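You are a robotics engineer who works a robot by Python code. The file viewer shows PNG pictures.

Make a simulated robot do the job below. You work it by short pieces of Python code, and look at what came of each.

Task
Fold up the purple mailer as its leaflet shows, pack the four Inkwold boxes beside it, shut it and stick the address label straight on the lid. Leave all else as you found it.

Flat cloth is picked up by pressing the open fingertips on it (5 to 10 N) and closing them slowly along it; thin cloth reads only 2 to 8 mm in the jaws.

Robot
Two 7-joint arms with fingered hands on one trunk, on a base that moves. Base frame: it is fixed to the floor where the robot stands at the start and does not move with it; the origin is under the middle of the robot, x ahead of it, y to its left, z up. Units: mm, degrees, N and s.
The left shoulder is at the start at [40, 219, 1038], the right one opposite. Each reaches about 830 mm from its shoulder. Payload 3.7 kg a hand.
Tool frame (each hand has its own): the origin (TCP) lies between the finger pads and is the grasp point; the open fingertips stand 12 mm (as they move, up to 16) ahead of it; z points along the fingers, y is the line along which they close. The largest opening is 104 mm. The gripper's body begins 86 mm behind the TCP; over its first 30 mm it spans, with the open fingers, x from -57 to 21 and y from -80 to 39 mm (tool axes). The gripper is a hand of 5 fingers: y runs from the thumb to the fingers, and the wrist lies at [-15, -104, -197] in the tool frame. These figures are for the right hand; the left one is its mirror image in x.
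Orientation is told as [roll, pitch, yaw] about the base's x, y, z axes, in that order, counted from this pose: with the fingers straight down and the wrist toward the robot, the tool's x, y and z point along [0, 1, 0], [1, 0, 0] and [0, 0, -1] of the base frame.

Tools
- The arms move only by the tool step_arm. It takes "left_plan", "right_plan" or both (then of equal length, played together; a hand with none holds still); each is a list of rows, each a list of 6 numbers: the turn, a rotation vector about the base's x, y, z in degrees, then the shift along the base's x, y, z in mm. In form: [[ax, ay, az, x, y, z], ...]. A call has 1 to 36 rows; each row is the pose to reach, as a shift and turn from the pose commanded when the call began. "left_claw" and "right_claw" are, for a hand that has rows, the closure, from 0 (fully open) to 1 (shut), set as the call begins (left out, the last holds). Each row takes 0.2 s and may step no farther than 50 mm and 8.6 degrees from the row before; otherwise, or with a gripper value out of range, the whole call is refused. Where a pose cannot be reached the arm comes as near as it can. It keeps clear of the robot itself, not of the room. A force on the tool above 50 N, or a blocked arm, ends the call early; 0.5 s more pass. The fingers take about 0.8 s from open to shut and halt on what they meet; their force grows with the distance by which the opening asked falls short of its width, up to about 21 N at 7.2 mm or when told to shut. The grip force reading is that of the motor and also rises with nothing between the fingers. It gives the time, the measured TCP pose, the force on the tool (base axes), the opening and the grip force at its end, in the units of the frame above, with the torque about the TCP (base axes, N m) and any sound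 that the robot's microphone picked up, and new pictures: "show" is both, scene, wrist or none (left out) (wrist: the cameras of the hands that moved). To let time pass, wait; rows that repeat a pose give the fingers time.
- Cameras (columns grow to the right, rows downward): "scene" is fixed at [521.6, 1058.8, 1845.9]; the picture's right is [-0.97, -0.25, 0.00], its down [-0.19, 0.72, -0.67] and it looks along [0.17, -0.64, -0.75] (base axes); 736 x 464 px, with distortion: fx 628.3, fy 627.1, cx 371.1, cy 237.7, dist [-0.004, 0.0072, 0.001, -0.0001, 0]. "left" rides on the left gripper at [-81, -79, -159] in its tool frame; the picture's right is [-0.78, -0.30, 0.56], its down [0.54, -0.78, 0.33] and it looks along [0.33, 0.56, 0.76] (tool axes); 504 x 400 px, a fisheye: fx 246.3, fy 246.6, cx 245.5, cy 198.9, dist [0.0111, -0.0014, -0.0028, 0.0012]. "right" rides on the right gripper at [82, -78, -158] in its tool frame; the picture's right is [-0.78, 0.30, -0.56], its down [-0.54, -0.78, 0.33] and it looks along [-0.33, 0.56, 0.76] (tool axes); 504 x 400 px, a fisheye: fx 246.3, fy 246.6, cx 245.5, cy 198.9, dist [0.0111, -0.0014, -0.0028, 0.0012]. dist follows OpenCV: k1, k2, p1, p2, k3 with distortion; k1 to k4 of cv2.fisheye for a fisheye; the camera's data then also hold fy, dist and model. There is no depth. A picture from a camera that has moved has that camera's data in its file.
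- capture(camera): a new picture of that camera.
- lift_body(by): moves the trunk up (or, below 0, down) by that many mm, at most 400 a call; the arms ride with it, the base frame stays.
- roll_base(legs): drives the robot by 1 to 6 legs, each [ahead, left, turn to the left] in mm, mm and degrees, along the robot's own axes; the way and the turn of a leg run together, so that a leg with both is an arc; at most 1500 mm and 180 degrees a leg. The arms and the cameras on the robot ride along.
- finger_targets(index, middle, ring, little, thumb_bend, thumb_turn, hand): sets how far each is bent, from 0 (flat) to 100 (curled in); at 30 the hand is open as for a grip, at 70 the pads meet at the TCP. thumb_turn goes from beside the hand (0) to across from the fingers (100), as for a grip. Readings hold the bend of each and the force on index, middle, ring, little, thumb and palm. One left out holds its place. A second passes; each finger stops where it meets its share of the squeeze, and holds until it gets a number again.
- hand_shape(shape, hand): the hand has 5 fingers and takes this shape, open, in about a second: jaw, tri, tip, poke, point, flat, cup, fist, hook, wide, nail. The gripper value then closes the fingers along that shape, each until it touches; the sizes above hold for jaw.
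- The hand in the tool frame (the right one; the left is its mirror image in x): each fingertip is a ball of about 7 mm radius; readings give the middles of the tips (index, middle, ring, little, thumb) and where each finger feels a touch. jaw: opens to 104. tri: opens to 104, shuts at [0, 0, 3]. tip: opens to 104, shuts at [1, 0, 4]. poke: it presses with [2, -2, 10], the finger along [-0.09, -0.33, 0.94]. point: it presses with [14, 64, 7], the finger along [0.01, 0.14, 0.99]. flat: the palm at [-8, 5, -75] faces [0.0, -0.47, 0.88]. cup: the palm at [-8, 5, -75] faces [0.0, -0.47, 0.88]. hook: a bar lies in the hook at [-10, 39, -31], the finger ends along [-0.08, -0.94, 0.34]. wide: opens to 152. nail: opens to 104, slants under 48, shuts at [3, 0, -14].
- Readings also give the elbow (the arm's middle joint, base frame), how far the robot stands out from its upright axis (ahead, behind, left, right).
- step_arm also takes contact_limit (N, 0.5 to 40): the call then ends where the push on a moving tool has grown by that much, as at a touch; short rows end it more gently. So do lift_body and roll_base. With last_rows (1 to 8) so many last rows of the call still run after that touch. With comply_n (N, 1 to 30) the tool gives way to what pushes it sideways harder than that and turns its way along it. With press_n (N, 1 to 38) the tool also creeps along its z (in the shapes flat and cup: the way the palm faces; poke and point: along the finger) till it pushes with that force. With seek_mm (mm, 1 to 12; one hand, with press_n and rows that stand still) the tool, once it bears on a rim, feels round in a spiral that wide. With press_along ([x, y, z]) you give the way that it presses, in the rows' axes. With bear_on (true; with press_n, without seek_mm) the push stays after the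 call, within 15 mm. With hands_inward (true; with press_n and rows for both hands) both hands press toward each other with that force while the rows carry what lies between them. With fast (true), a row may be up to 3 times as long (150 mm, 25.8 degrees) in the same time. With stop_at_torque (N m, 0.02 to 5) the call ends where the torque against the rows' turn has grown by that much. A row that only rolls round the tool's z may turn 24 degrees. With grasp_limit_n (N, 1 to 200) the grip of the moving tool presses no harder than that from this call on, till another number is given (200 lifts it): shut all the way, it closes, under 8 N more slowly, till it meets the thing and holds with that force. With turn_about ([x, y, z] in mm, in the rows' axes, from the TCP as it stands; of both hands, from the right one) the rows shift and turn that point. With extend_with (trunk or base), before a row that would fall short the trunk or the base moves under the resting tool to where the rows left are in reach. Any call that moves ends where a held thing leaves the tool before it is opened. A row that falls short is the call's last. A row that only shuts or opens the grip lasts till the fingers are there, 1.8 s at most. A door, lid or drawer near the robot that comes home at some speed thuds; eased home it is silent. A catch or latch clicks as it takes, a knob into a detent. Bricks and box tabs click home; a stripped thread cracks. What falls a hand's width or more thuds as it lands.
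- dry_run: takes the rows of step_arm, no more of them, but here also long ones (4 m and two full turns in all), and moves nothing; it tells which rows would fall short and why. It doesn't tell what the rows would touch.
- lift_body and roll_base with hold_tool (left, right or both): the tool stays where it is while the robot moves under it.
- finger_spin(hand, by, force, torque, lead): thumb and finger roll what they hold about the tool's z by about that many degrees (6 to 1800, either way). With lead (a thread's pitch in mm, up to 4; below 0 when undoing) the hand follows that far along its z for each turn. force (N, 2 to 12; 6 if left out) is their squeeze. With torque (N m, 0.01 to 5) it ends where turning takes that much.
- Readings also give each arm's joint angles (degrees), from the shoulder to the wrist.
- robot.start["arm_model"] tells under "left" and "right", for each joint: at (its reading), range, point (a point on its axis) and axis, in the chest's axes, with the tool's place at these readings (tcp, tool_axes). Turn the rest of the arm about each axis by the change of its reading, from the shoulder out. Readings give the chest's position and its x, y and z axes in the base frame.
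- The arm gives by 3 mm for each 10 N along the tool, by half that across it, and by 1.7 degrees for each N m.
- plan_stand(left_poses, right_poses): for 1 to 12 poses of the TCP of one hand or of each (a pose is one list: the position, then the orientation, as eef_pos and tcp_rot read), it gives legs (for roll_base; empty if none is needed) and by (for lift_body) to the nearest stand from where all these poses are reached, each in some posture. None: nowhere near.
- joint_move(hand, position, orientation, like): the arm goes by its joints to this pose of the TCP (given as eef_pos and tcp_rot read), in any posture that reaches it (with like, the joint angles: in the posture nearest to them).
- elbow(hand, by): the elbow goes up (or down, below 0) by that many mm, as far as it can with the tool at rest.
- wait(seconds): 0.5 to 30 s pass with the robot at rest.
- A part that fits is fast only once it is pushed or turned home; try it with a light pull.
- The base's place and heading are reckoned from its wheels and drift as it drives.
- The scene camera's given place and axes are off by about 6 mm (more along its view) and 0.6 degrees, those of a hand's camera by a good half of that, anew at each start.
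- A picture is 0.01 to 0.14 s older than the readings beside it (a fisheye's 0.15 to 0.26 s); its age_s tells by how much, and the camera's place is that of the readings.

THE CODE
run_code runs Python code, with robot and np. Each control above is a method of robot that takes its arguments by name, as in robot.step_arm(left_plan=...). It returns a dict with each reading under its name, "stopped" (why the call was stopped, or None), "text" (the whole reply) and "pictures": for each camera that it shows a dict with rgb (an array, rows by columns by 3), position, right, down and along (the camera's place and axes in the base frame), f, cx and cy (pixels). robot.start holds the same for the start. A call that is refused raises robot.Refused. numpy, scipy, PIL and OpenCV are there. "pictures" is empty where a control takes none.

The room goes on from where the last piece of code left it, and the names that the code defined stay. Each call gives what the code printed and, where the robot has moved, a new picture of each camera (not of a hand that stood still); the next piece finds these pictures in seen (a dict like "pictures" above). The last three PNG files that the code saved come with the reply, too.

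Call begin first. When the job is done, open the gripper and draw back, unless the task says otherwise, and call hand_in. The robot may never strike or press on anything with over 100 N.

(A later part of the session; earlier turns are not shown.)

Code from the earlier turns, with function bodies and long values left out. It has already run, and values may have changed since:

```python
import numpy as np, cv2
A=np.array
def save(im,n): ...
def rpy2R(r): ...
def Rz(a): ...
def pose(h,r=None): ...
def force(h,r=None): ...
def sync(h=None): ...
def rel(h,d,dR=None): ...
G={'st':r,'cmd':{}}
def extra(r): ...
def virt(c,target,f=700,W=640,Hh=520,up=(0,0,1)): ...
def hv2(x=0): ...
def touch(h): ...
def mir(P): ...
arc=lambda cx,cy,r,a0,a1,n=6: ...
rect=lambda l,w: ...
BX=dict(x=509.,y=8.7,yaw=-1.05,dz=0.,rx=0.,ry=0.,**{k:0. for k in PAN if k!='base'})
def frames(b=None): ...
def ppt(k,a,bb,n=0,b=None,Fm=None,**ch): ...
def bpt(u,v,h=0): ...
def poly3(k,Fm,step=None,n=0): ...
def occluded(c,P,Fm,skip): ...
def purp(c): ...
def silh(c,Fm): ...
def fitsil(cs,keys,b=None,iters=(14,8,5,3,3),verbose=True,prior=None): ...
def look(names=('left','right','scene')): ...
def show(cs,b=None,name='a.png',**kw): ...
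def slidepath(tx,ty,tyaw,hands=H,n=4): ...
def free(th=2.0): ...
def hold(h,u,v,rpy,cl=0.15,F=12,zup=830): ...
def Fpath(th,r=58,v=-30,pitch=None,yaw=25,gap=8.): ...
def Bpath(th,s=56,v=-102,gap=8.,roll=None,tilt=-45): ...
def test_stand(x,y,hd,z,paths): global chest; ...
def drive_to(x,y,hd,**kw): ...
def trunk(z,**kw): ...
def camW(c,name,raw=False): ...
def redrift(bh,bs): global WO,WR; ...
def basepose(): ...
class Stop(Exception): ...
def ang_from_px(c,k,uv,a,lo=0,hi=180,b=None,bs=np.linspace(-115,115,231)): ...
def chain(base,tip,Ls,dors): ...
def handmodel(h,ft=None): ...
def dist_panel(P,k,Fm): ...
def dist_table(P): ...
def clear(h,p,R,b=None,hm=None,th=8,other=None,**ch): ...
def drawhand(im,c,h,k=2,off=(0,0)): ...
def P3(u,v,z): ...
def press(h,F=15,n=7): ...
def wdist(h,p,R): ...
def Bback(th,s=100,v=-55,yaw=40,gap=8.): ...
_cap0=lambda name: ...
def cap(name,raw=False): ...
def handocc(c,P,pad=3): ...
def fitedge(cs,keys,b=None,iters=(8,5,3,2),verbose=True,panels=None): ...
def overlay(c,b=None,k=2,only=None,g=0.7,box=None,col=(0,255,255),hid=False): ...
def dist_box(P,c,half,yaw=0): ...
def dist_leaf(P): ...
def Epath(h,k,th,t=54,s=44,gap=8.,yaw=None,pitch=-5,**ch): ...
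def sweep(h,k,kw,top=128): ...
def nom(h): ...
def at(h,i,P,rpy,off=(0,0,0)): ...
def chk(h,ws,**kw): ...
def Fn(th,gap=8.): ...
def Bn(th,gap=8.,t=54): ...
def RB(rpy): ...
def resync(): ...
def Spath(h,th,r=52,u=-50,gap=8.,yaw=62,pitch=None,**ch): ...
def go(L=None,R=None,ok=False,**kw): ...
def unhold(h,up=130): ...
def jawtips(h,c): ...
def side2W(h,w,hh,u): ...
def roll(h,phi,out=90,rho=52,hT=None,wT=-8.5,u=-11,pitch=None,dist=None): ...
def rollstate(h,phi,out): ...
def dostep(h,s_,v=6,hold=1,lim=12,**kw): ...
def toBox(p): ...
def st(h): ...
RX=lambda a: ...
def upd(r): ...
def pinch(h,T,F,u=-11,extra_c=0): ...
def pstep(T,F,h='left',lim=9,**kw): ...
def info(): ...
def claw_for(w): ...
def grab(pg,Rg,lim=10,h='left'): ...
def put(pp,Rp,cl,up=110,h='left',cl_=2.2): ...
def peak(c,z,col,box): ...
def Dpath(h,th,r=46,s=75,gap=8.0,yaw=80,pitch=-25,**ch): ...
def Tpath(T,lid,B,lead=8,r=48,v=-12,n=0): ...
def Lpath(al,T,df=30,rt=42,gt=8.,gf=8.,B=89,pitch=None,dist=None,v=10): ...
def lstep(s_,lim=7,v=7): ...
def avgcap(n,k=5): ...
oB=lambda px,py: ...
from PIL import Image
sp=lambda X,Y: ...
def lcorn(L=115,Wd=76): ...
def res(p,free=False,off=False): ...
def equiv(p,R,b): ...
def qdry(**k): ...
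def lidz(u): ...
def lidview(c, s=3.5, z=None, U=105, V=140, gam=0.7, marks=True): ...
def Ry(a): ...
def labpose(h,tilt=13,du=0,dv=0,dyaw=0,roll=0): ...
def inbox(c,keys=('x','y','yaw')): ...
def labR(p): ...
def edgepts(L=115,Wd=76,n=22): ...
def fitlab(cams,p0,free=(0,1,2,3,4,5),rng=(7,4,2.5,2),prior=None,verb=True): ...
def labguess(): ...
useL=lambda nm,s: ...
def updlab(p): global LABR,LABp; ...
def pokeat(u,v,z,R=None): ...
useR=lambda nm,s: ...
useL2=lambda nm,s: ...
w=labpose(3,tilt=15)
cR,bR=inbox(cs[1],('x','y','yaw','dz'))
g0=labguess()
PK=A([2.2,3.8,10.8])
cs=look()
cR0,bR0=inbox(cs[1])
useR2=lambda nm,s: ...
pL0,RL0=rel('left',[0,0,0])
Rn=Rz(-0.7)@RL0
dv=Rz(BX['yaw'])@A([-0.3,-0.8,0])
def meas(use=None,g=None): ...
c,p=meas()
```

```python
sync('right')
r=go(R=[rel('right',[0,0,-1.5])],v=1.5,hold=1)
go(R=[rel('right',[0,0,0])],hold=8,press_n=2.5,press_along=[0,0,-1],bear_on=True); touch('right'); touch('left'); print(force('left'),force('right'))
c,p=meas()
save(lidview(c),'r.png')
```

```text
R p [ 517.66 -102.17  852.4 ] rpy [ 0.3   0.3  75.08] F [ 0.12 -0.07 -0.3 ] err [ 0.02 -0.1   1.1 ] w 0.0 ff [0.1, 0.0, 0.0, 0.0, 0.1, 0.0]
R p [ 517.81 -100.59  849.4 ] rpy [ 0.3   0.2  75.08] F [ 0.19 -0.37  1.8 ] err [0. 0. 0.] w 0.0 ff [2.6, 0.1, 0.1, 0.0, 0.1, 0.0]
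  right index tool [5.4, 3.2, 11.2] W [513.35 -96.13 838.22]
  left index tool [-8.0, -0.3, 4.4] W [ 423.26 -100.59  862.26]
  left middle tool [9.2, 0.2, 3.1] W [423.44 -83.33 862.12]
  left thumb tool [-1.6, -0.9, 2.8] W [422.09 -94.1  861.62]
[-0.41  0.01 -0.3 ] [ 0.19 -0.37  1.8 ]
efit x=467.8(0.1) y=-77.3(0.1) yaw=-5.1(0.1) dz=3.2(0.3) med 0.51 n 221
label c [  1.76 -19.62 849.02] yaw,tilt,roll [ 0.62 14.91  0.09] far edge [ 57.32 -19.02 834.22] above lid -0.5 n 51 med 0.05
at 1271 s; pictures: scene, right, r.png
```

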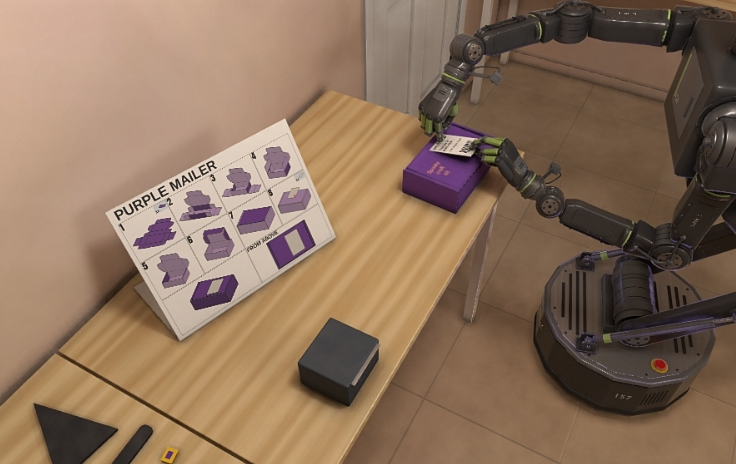

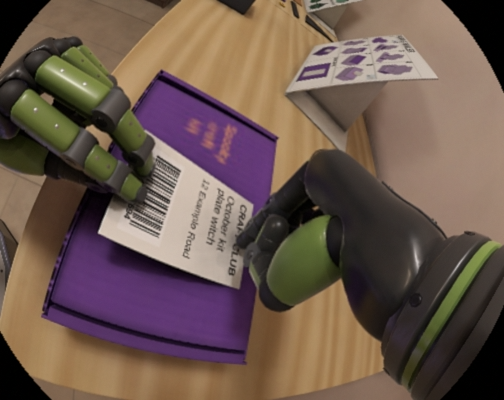

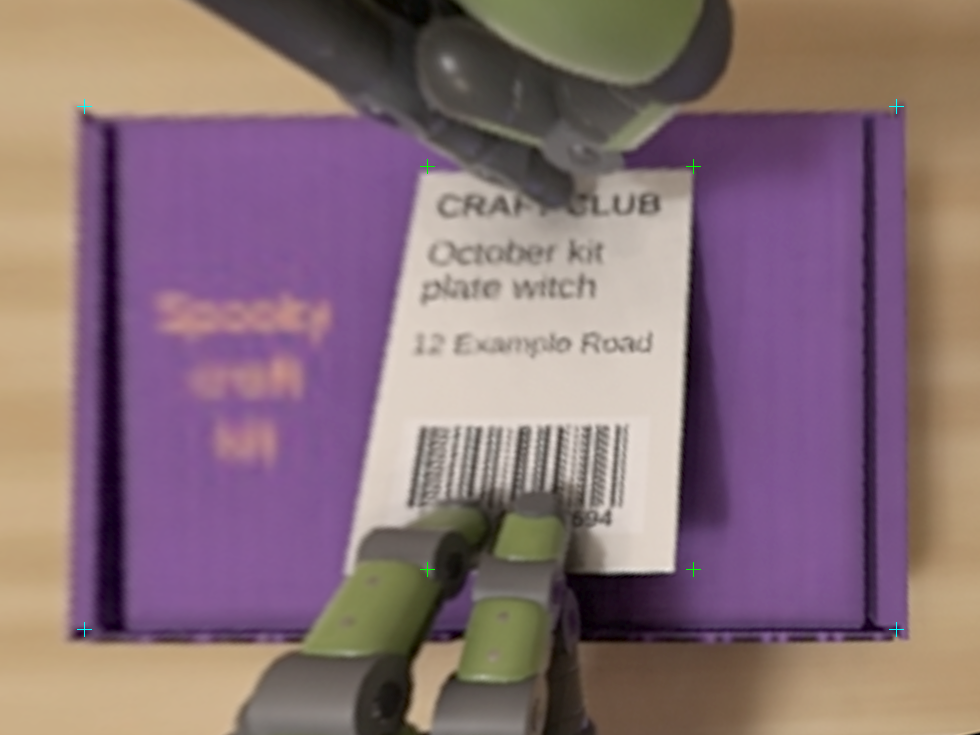

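```python
r=upd(robot.finger_targets(index=60,middle=60,hand='left')); extra(r)
print(r['stopped'],G['st']['left_bend'],G['st']['left_finger forces'],G['st']['left_fingertips'],G['st']['right_finger forces'])
touch('left'); touch('right')
c,p=meas()
save(lidview(c),'r.png')
```

```text
None [59.0, 64.0, 100.0, 100.0, 70.0, 100.0] [0.1, 0.1, 0.0, 0.0, 0.4, 0.1] [[-10.2, 14.0, 6.7], [6.7, 15.5, 2.7], [25.3, -3.9, -66.0], [36.0, -5.4, -71.3], [-1.2, -5.6, 3.2]] [2.5, 0.0, 0.1, 0.0, 0.0, 0.0]
left no touch
  right index tool [4.7, 3.3, 10.9] W [514.32 -96.48 838.91]
efit x=467.9(0.2) y=-77.5(0.2) yaw=-5.1(0.1) dz=3.2(0.3) med 0.56 n 215
label c [  1.94 -19.59 850.02] yaw,tilt,roll [ 0.66 15.93  0.01] far edge [ 57.22 -18.95 834.24] above lid -0.5 n 50 med 0.07
at 1272 s; pictures: scene, left, r.png
```

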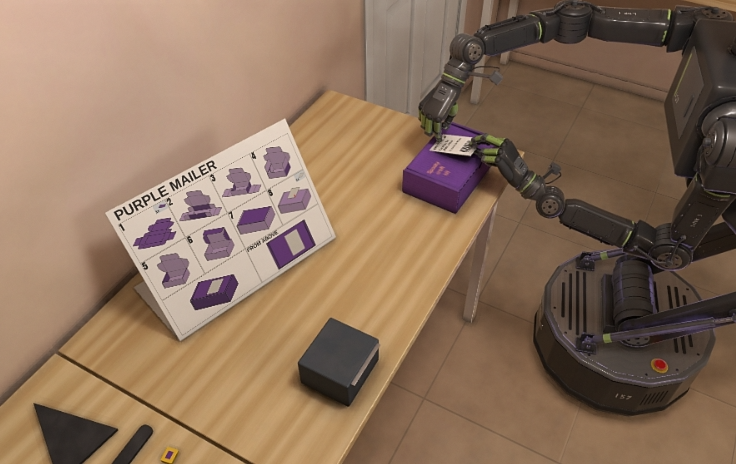

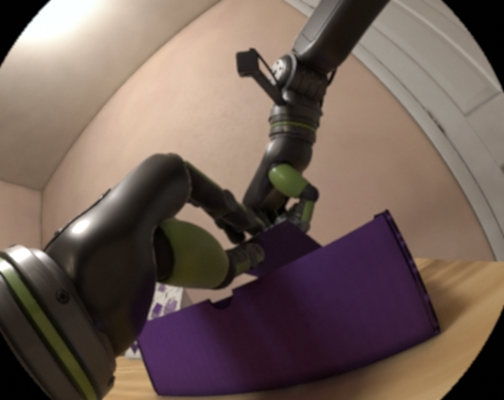

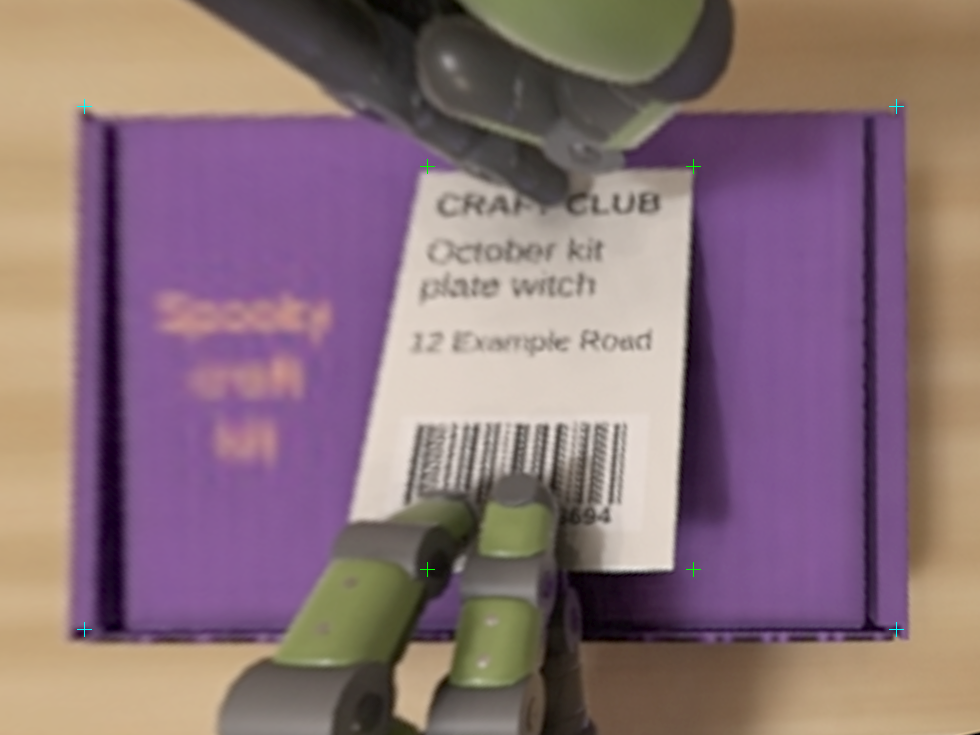

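```python
bd=lambda du,dv,dz: Rz(BX['yaw'])@A([du,dv,dz],float)
r=go(L=[rel('left',bd(-3.5,1.5,-0.5))],v=1,hold=1,ok=True); print(G['st']['left_finger forces'],G['st']['right_finger forces'])
c,p=meas()
save(lidview(c),'r.png')
```

```text
L p [417.03 -89.44 861.6 ] rpy [-16.2  -79.9   11.48] F [0.39 0.09 0.8 ] err [ 2.69  0.01 -1.13] w 17.8 ff [0.1, 0.0, 0.1, 0.0, 0.3, 0.0]
[0.1, 0.0, 0.1, 0.0, 0.3, 0.0] [2.4, 0.1, 0.0, 0.1, 0.1, 0.0]
efit x=467.9(0.2) y=-76.5(0.2) yaw=-4.8(0.1) dz=3.7(0.3) med 0.59 n 219
label c [ -0.54 -20.85 848.91] yaw,tilt,roll [ 0.07 15.55  0.18] far edge [ 54.85 -20.79 833.49] above lid -1.2 n 49 med 0.04
at 1274 s; pictures: scene, left, r.png
```

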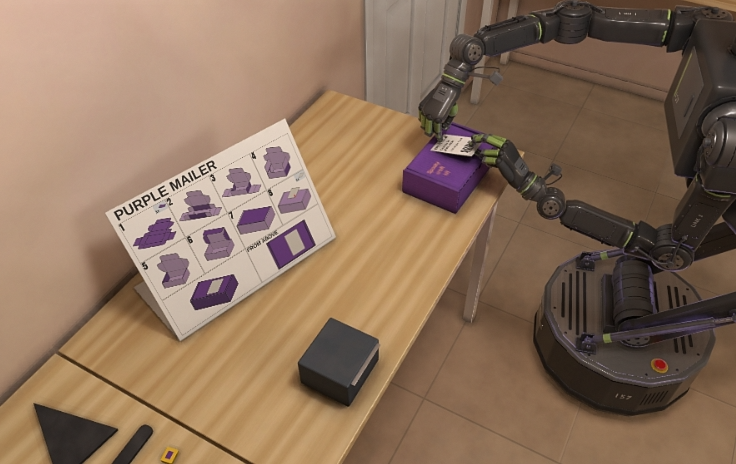

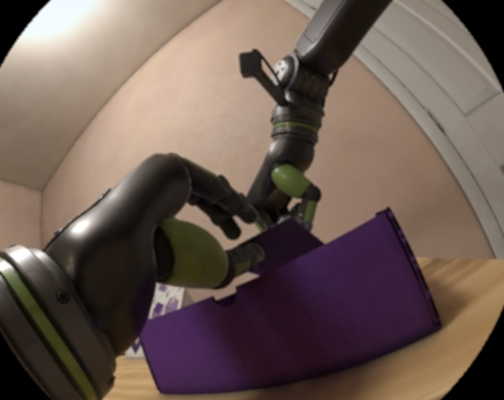

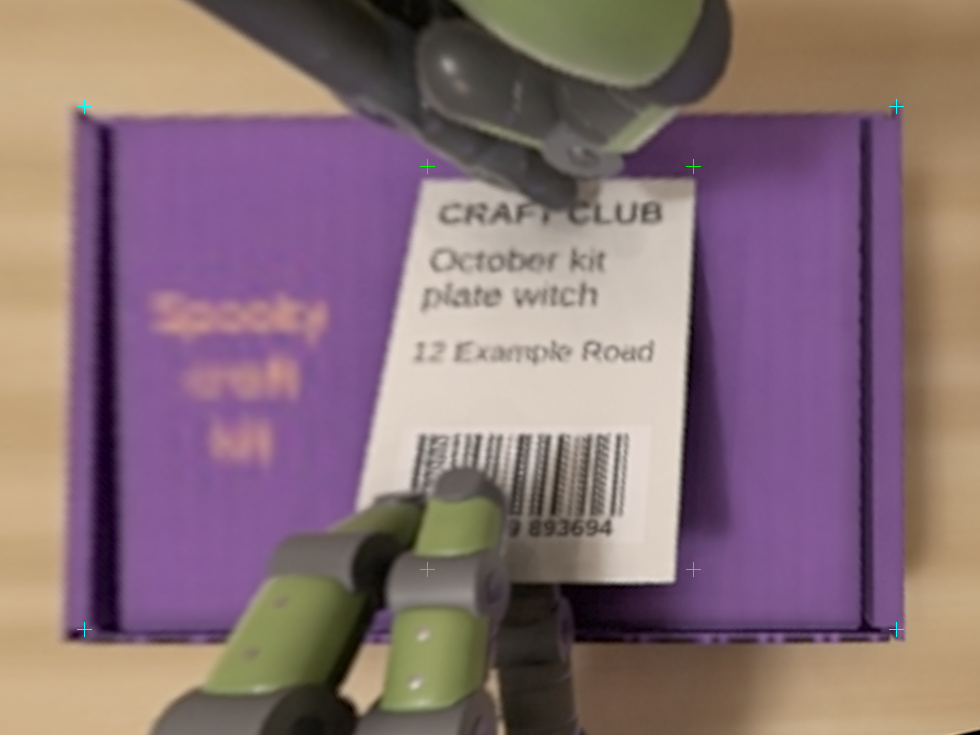

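```python
r=upd(robot.wait(seconds=1.0)); extra(r)
for k in ['left_mean force','right_mean force','left_wrist_torque','right_wrist_torque','left_finger forces','right_finger forces','left_fingertips','right_fingertips','left_bend','right_bend']: print(k,r.get(k))
touch('right'); touch('left'); print(pose('right')[0],pose('left')[0])
c,p=meas()
cl=avgcap('left',3); pL,RL_=pose('left')
vv=virt(cl,pL+RL_@A([0,0,20.]),f=1300,W=1000,Hh=700)
save((255*(vv['rgb']/255.)**0.55).astype(np.uint8),'l.png')
vr=virt(c,P3(0,-20,845),f=1100,W=900,Hh=800,up=Rz(BX['yaw'])@A([1,0,0.]))
save((255*(vr['rgb']/255.)**0.7).astype(np.uint8),'r.png')
```

```text
left_mean force [-0.28, 0.08, -0.46]
right_mean force [0.83, -0.4, 2.8]
left_wrist_torque [0.0, 0.01, -0.05]
right_wrist_torque [-0.02, -0.01, -0.03]
left_finger forces [0.1, 0.1, 0.1, 0.0, 0.1, 0.1]
right_finger forces [1.5, 0.0, 0.0, 0.0, 0.0, 0.1]
left_fingertips [[-8.8, 25.9, 7.5], [10.1, 20.5, 4.1], [25.3, -3.9, -66.0], [36.0, -5.4, -71.3], [-1.2, -5.6, 3.2]]
right_fingertips [[3.0, -0.7, 1.4], [-9.2, -4.4, -46.8], [-24.6, -7.0, -55.4], [-36.4, -7.2, -62.8], [6.9, -2.9, -40.6]]
left_bend [53.0, 60.0, 100.0, 100.0, 73.0, 100.0]
right_bend [72.0, 93.0, 95.0, 96.0, 100.0, 100.0]
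  right index tool [5.6, 1.6, 9.5] W [511.62 -98.91 841.12]
left no touch
[ 516.67 -101.88  850.6 ] [417.3  -89.69 861.5 ]
efit x=467.8(0.2) y=-76.3(0.1) yaw=-5.1(0.1) dz=3.0(0.3) med 0.55 n 217
label c [ -0.47 -20.96 849.2 ] yaw,tilt,roll [ 0.36 15.57  0.22] far edge [ 54.92 -20.61 833.77] above lid -0.9 n 49 med 0.03
at 1275 s; pictures: scene, l.png, r.png
```

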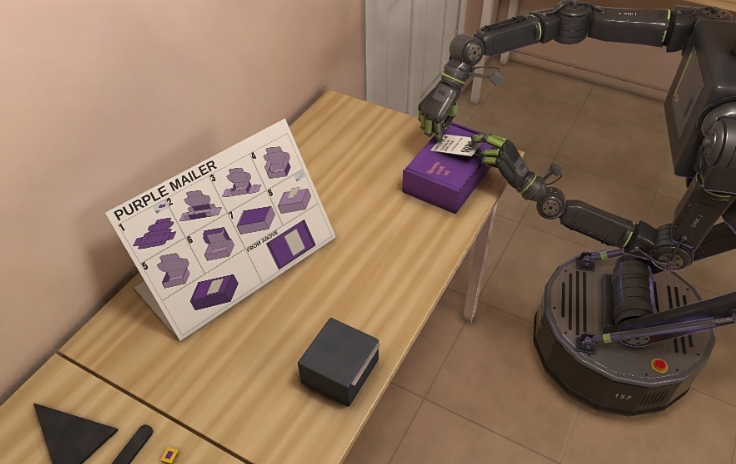

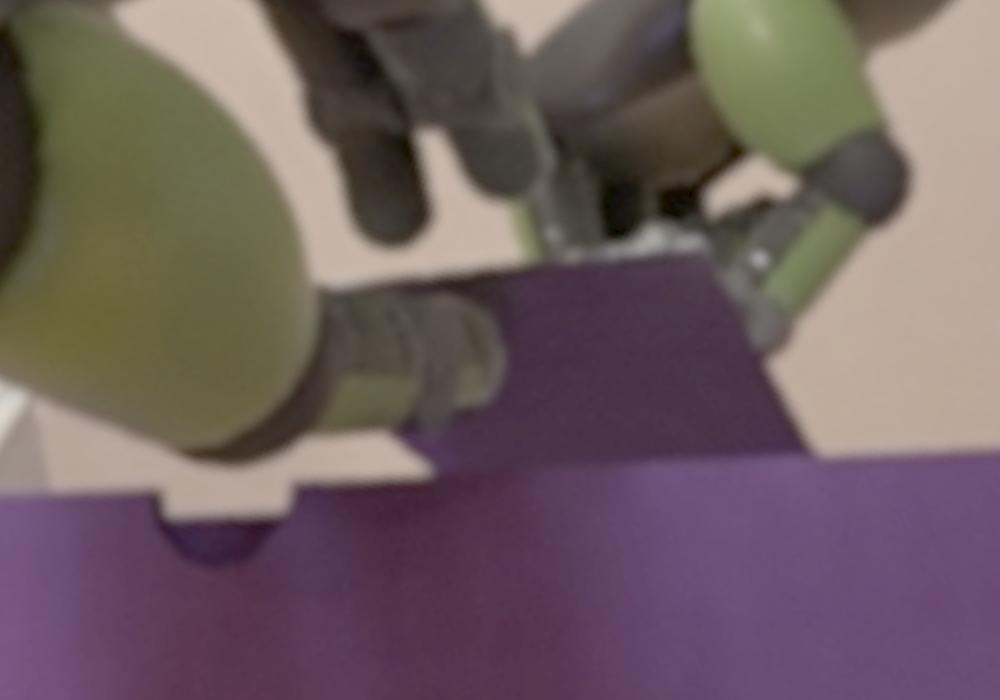

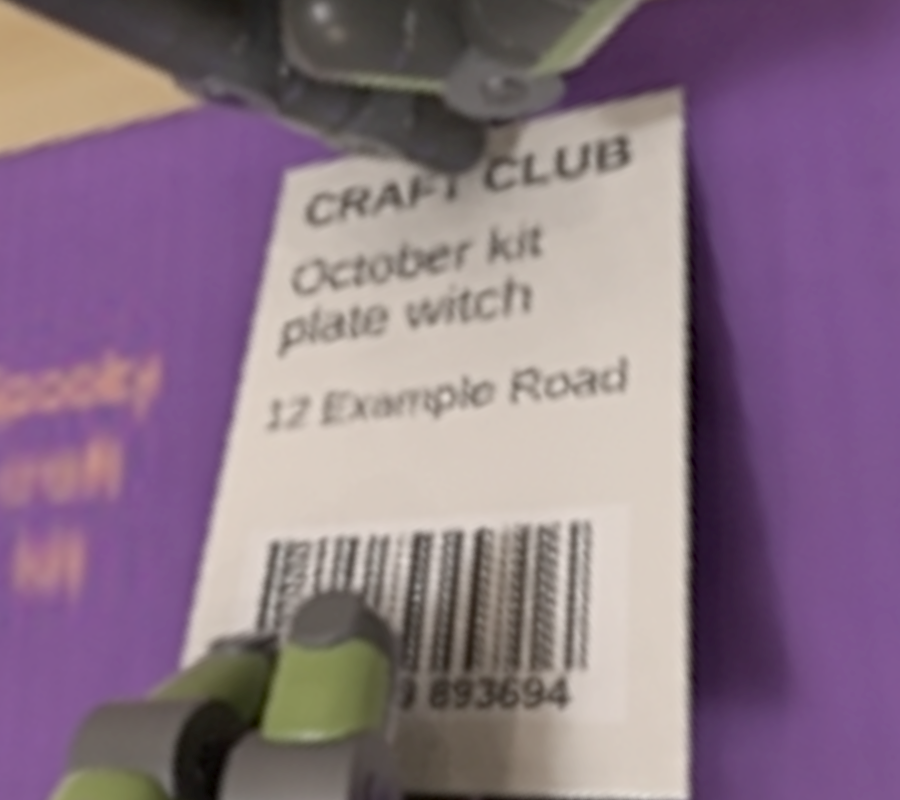

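```python
go(R=[rel('right',bd(3.0,0.5,0))],v=0.8,hold=3,press_n=3,press_along=[0,0,-1],bear_on=True); touch('right')
print(G['st']['right_fingertips'][0],force('right'))
c,p=meas()
r=go(L=[rel('left',bd(-4,0.4,-0.8))],v=1,hold=1,ok=True); print(G['st']['left_finger forces'],G['st']['right_finger forces'],force('right'))
c,p=meas()
save(lidview(c),'r.png')
cl=avgcap('left',3); pL,RL_=pose('left')
vv=virt(cl,pL+RL_@A([0,0,20.]),f=1300,W=1000,Hh=700)
save((255*(vv['rgb']/255.)**0.55).astype(np.uint8),'l.png')
```

```text
R p [ 519.69 -102.93  845.5 ] rpy [ 0.3   0.3  75.08] F [0.64 0.76 3.  ] err [0. 0. 0.] w 0.0 ff [2.7, 0.0, 0.1, 0.0, 0.0, 0.0]
  right index tool [5.9, -4.4, 8.5] W [ 512.8  -105.7   837.05]
[3.6, -5.8, 0.0] [0.64 0.76 3.  ]
efit x=468.8(0.1) y=-76.2(0.2) yaw=-5.2(0.1) dz=2.3(0.3) med 0.51 n 212
label c [ -1.71 -22.21 849.56] yaw,tilt,roll [ 0.66 15.75  0.26] far edge [ 53.63 -21.58 833.96] above lid -0.7 n 49 med 0.04
L p [412.67 -89.21 860.1 ] rpy [-16.3  -79.8   11.58] F [-0.62  0.47 -0.2 ] err [ 2.28 -0.52 -1.83] w 18.0 ff [0.1, 0.0, 0.0, 0.0, 0.2, 0.1]
[0.1, 0.0, 0.0, 0.0, 0.2, 0.1] [3.0, 0.0, 0.0, 0.0, 0.1, 0.0] [1.09 1.48 2.4 ]
efit x=468.8(0.2) y=-76.4(0.2) yaw=-5.2(0.1) dz=2.3(0.3) med 0.52 n 212
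label c [ -2.02 -22.3  848.73] yaw,tilt,roll [ 0.65 14.93  0.38] far edge [ 53.54 -21.67 833.91] above lid -0.7 n 50 med 0.03
at 1278 s; pictures: scene, left, r.png, l.png
```

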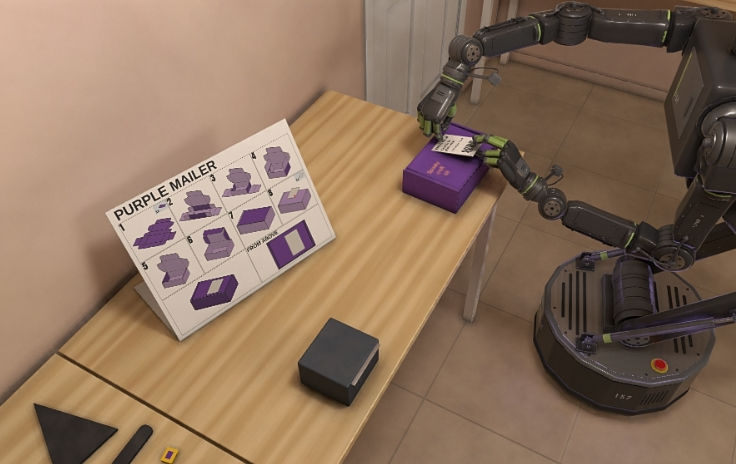

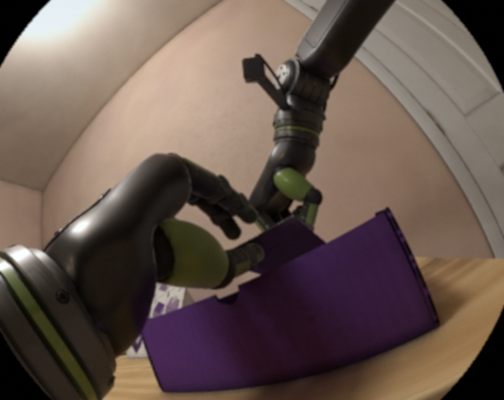

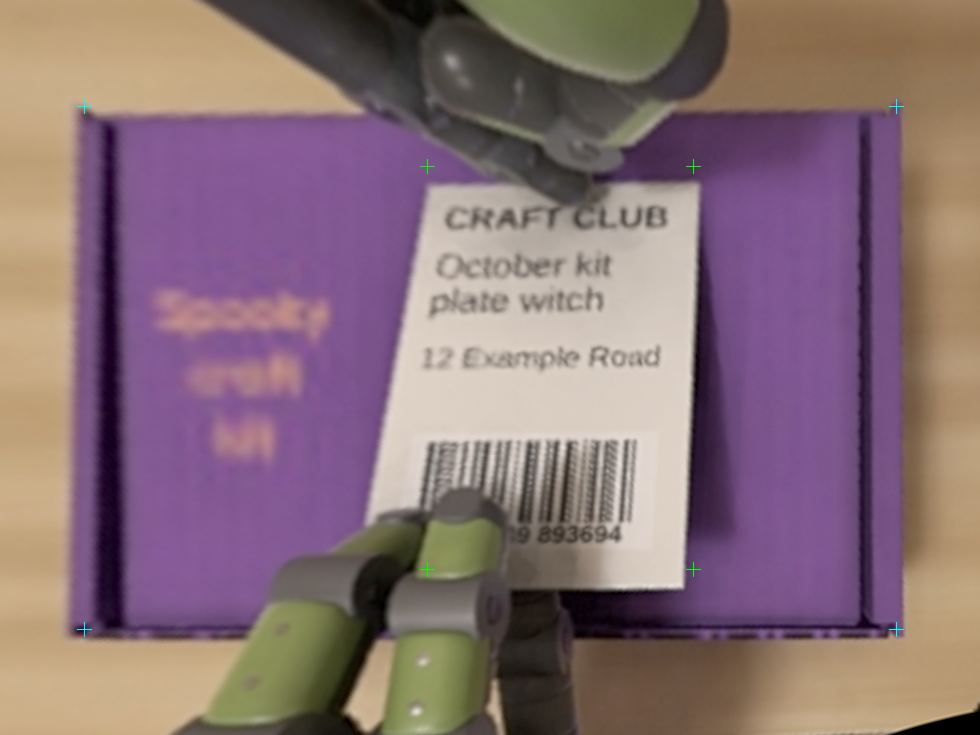

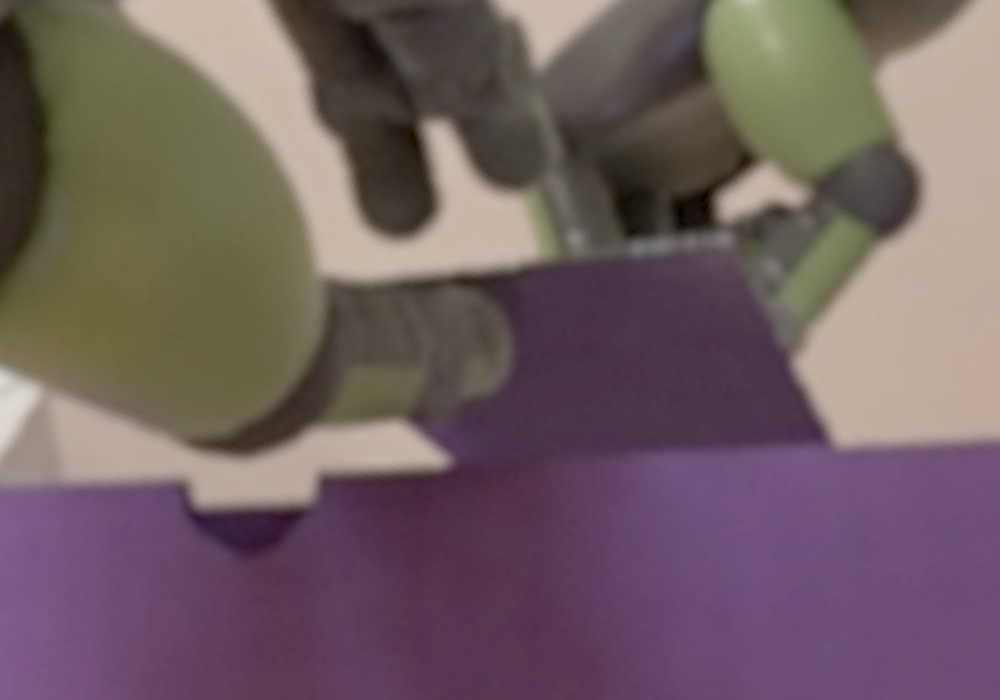

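```python
p0,R0=pose('right'); sync('right')
go(R=[(p0+[0,0,8],R0)],v=2.5,hold=1,ok=True); touch('right'); free()
c,p=meas()
Rr2=RB([0,-28,80])
print('finger dir',Rr2@A([-0.09,-0.33,0.94]))
tipc=A([2.2,3.8,3.8])
def padat(u,v,z,R=None,tc=None):
    R=Rr2 if R is None else R; tc=tipc if tc is None else tc
    return (P3(u,v,z+7)-R@tc,R)
ws=[padat(49,-20,856,RB([0,-12,80])),padat(48,-20,852)]
try: chk('right',ws+[padat(48,-20,837)],other=True)
except Exception as e: print(e)
print(qdry(R=ws+[padat(48,-20,832)]))
go(R=ws,v=8,w=4,hold=2,ok=True); touch('right'); print(G['st']['right_fingertips'])
c,p=meas()
save(lidview(c),'r.png')
```

```text
R p [ 519.99 -102.04  853.8 ] rpy [-0.1  -0.4  -0.22] F [-0.16  0.27  0.4 ] err [0.33 0.79 0.5 ] w 0.0 ff [0.0, 0.1, 0.1, 0.1, 0.1, 0.1]
right no touch
efit x=470.2(0.2) y=-75.2(0.2) yaw=-5.2(0.2) dz=2.1(0.2) med 0.49 n 155
label c [ -7.25 -26.93 839.21] yaw,tilt,roll [  0.86  14.03 -70.33] far edge [ 48.53 -26.1  825.26] above lid -9.2 n 32 med 0.08
finger dir [ 0.45  0.33 -0.83]
right clear: {'LEAF~wrist': -9.0, 'LEAF~thumb2': -9.0, 'LEAF~thumb1': -8.0, 'lid~index3': 3.0, 'LEAF~little2': 5.0, 'LEAF~little1': 5.0, 'LEAF~little3': 7.0, 'LEAF~index3': 14.0}
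   wrist dist 589 684
reach
every row is in reach
R p [ 521.09 -102.81  862.3 ] rpy [ -0.1  -28.2   74.58] F [ 0.29  0.07 -1.  ] err [ 0.6  -0.47 -0.61] w 0.0 ff [0.0, 0.1, 0.1, 0.0, 0.0, 0.1]
right no touch
[[2.4, -1.5, 1.8], [-9.2, -4.4, -46.8], [-24.6, -7.0, -55.4], [-36.4, -7.2, -62.8], [6.4, -4.2, -41.1]]
efit x=469.9(0.2) y=-76.9(0.1) yaw=-5.2(0.1) dz=4.4(0.2) med 0.47 n 188
label c [-11.62 -37.35 864.46] yaw,tilt,roll [  7.11  21.76 -62.83] far edge [ 41.37 -30.74 843.15] above lid 8.8 n 17 med 0.52
at 1286 s; pictures: scene, right, r.png
```

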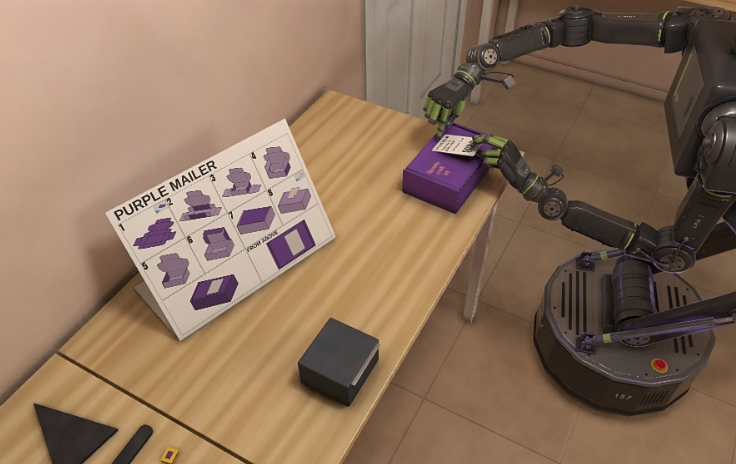

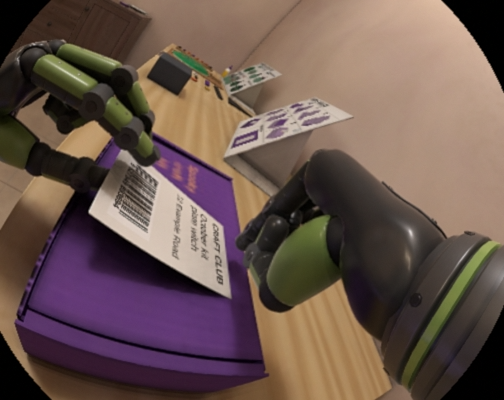

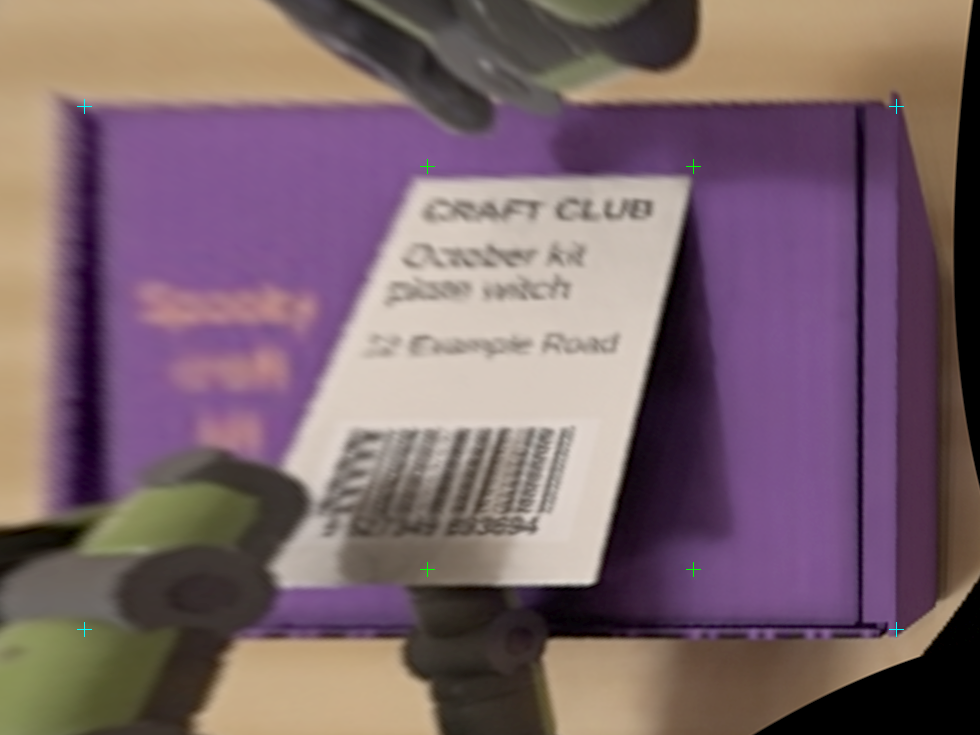

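```python
import dis,types
R0=A([[0,1,0],[1,0,0],[0,0,-1.]])
print(rpy2R([0,0,0]))
mine={'u','p','c','r','b','w','s','obs','res','sp','x0','y0','bx','by','bh','Rr','Rl','tl','dv','Rn','o','g0','p0','p1','p2','p3','p4','Ry','Rot','PK','ws','wl','wr','vv','im','cL','cS','cR','bd','meas','R0','RL0','pL0','pm','Rw','cl','vr','cs','t','j','k','n','a','col','P','pL','RL_','inbox','dis','types','io','lidz','equiv','tipc'}
def globs(co):
    out={i.argval for i in dis.get_instructions(co) if i.opname=='LOAD_GLOBAL'}
    for k_ in co.co_consts:
        if isinstance(k_,types.CodeType): out|=globs(k_)
    return out
for nm_,f_ in list(globals().items()):
    if isinstance(f_,types.FunctionType) and f_.__globals__ is globals():
        x_=globs(f_.__code__)&mine
        if x_: print(nm_,sorted(x_))
sync()
print(pose('right'),pose('left')); print(G['st']['right_tcp_rot'],G['st']['left_tcp_rot'])
Rr2=RB([0,-28,80]); print('finger dir',Rr2@A([-0.09,-0.33,0.94]))
c,p=meas(g=A([-2.0,-22.3,848.7,0.65,14.9,0.4]))
```

```text
[[ 0.  1.  0.]
 [ 1.  0.  0.]
 [ 0.  0. -1.]]
rpy2R ['R0', 'Rot']
R2rpy ['R0', 'Rot']
rv ['Rot']
Ry ['Rot']
interp ['Rot']
nsteps ['Rot']
rows_of ['Rot']
ik ['Rot']
frames ['Ry']
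Bpath ['Ry']
sp ['x0', 'y0']
res ['RL_', 'Rot', 'cS', 'obs', 'pL']
equiv ['bh', 'bx', 'by']
qdry ['io']
lidview ['lidz']
labpose ['Rot', 'Ry', 'lidz']
labR ['Rot', 'Ry']
fitlab ['lidz']
labguess ['Rot']
pokeat ['PK', 'Rr']
meas ['inbox']
padat ['tipc']
globs ['dis', 'types']
(array([ 521.09, -102.81,  862.3 ]), array([[-0.96,  0.23,  0.13],
       [ 0.27,  0.85,  0.46],
       [-0.  ,  0.47, -0.88]])) (array([412.51, -87.61, 860.9 ]), array([[ 0.08,  0.17,  0.98],
       [ 1.  ,  0.04, -0.09],
       [-0.05,  0.98, -0.17]]))
[-0.1, -28.2, 61.6] [-16.2, -79.8, -1.5]
finger dir [ 0.13  0.12 -0.98]
efit x=469.7(0.2) y=-76.9(0.1) yaw=-5.2(0.1) dz=4.3(0.3) med 0.5 n 187
label c [ -3.69 -22.64 849.01] yaw,tilt,roll [ 0.95 14.96  0.4 ] far edge [ 51.85 -21.73 834.17] above lid -0.4 n 48 med 0.02
at 1286 s; pictures: none, as the robot has not moved
```

```python
r=go(L=[rel('left',bd(4.5,0.5,0))],v=1,hold=2,ok=True)
gl=A([-0.0,-21.3,848.7,0.65,14.9,0.4])
c,p=meas(g=gl)
save(lidview(c,z=837),'r.png')
cl=avgcap('left',3); pL,RL_=pose('left')
vv=virt(cl,pL+RL_@A([0,0,20.]),f=1300,W=1000,Hh=700)
save((255*(vv['rgb']/255.)**0.55).astype(np.uint8),'l.png')
```

```text
L p [417.37 -89.57 861.3 ] rpy [-16.2  -79.8   11.48] F [-0.3  -0.48  0.1 ] err [ 0.34 -2.05  0.4 ] w 18.4 ff [0.1, 0.0, 0.0, 0.0, 0.0, 0.1]
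efit x=469.8(0.2) y=-77.3(0.2) yaw=-5.1(0.1) dz=3.1(0.3) med 0.55 n 190
label c [ -2.17 -22.76 849.83] yaw,tilt,roll [ 0.81 15.44  0.18] far edge [ 53.25 -21.97 834.53] above lid -0.1 n 47 med 0.02
at 1287 s; pictures: scene, left, r.png, l.png
```

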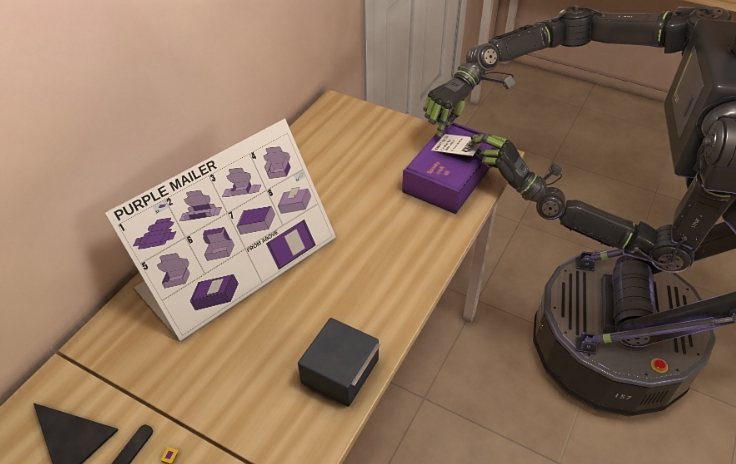

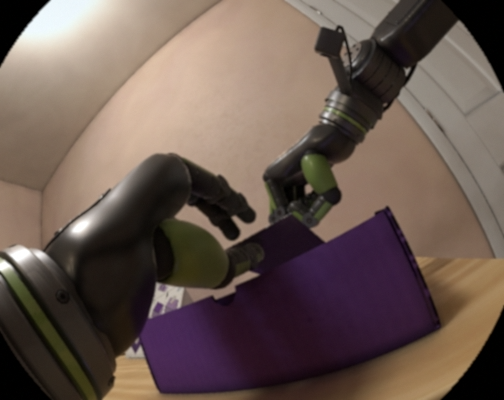

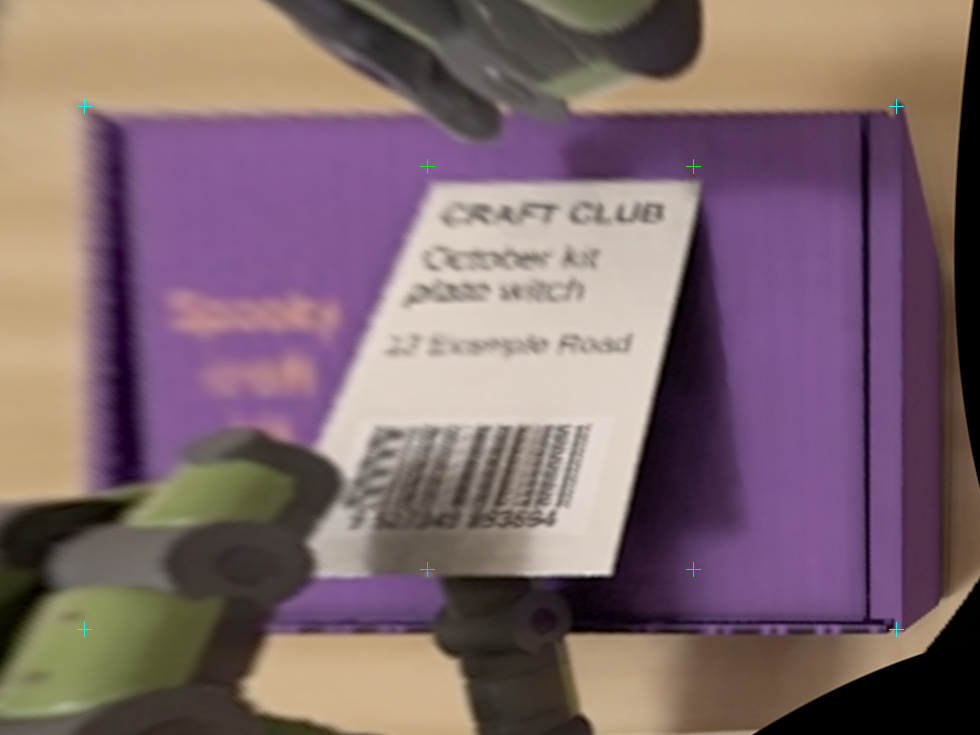

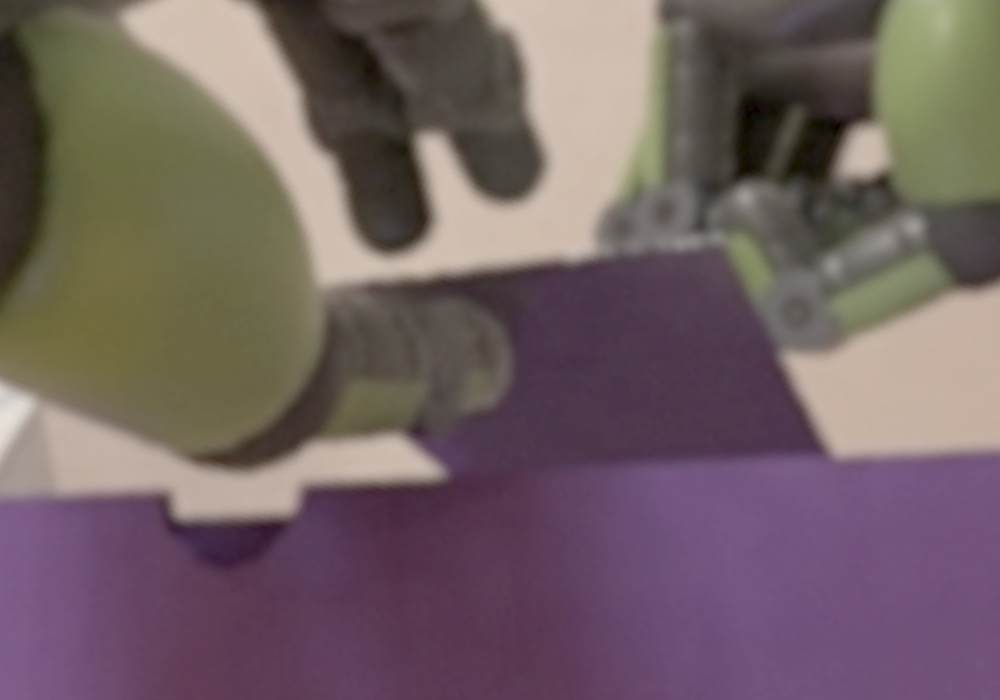

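```python
r=go(L=[rel('left',bd(4.0,0.8,-0.7))],v=3,hold=2,ok=True)
c,p=meas(g=gl)
tipc=A(G['st']['right_fingertips'][0]); print(tipc)
ws=[padat(48,-21,845)]
print(clear('right',*padat(48,-21,837),th=12,other=True))
go(R=ws,v=5,hold=2); 
c,p=meas(g=gl)
save(lidview(c,z=837),'r.png')
Image.fromarray(c['rgb']).resize((1008,800),Image.BICUBIC).save('o.png')
```

```text
L p [420.46 -89.16 860.1 ] rpy [-16.2  -79.8   11.48] F [0.71 0.47 0.7 ] err [-0.63 -2.09 -0.1 ] w 18.4 ff [0.1, 0.0, 0.0, 0.0, 0.0, 0.0]
efit x=469.7(0.2) y=-77.3(0.2) yaw=-5.1(0.1) dz=3.3(0.3) med 0.54 n 189
label c [ -0.62 -21.95 849.56] yaw,tilt,roll [ 0.09 15.34  0.26] far edge [ 54.83 -21.87 834.35] above lid -0.3 n 47 med 0.09
[ 2.4 -1.5  1.8]
lid~index3:2 LEAF~little2:-2 LEAF~little3:-2 LEAF~little1:-1
R p [ 518.7  -101.31  853.1 ] rpy [  0.1  -28.1   75.18] F [-0.94  0.5   0.1 ] err [-0.27  0.36 -1.19] w 0.0 ff [0.1, 0.0, 0.0, 0.0, 0.1, 0.0]
efit x=469.1(0.2) y=-77.0(0.1) yaw=-5.2(0.1) dz=2.2(0.3) med 0.51 n 177
label c [ -0.29 -21.8  849.  ] yaw,tilt,roll [-0.07 14.95  0.27] far edge [ 55.26 -21.87 834.16] above lid -0.5 n 51 med 0.21
at 1289 s; pictures: scene, right, left, r.png, o.png
```

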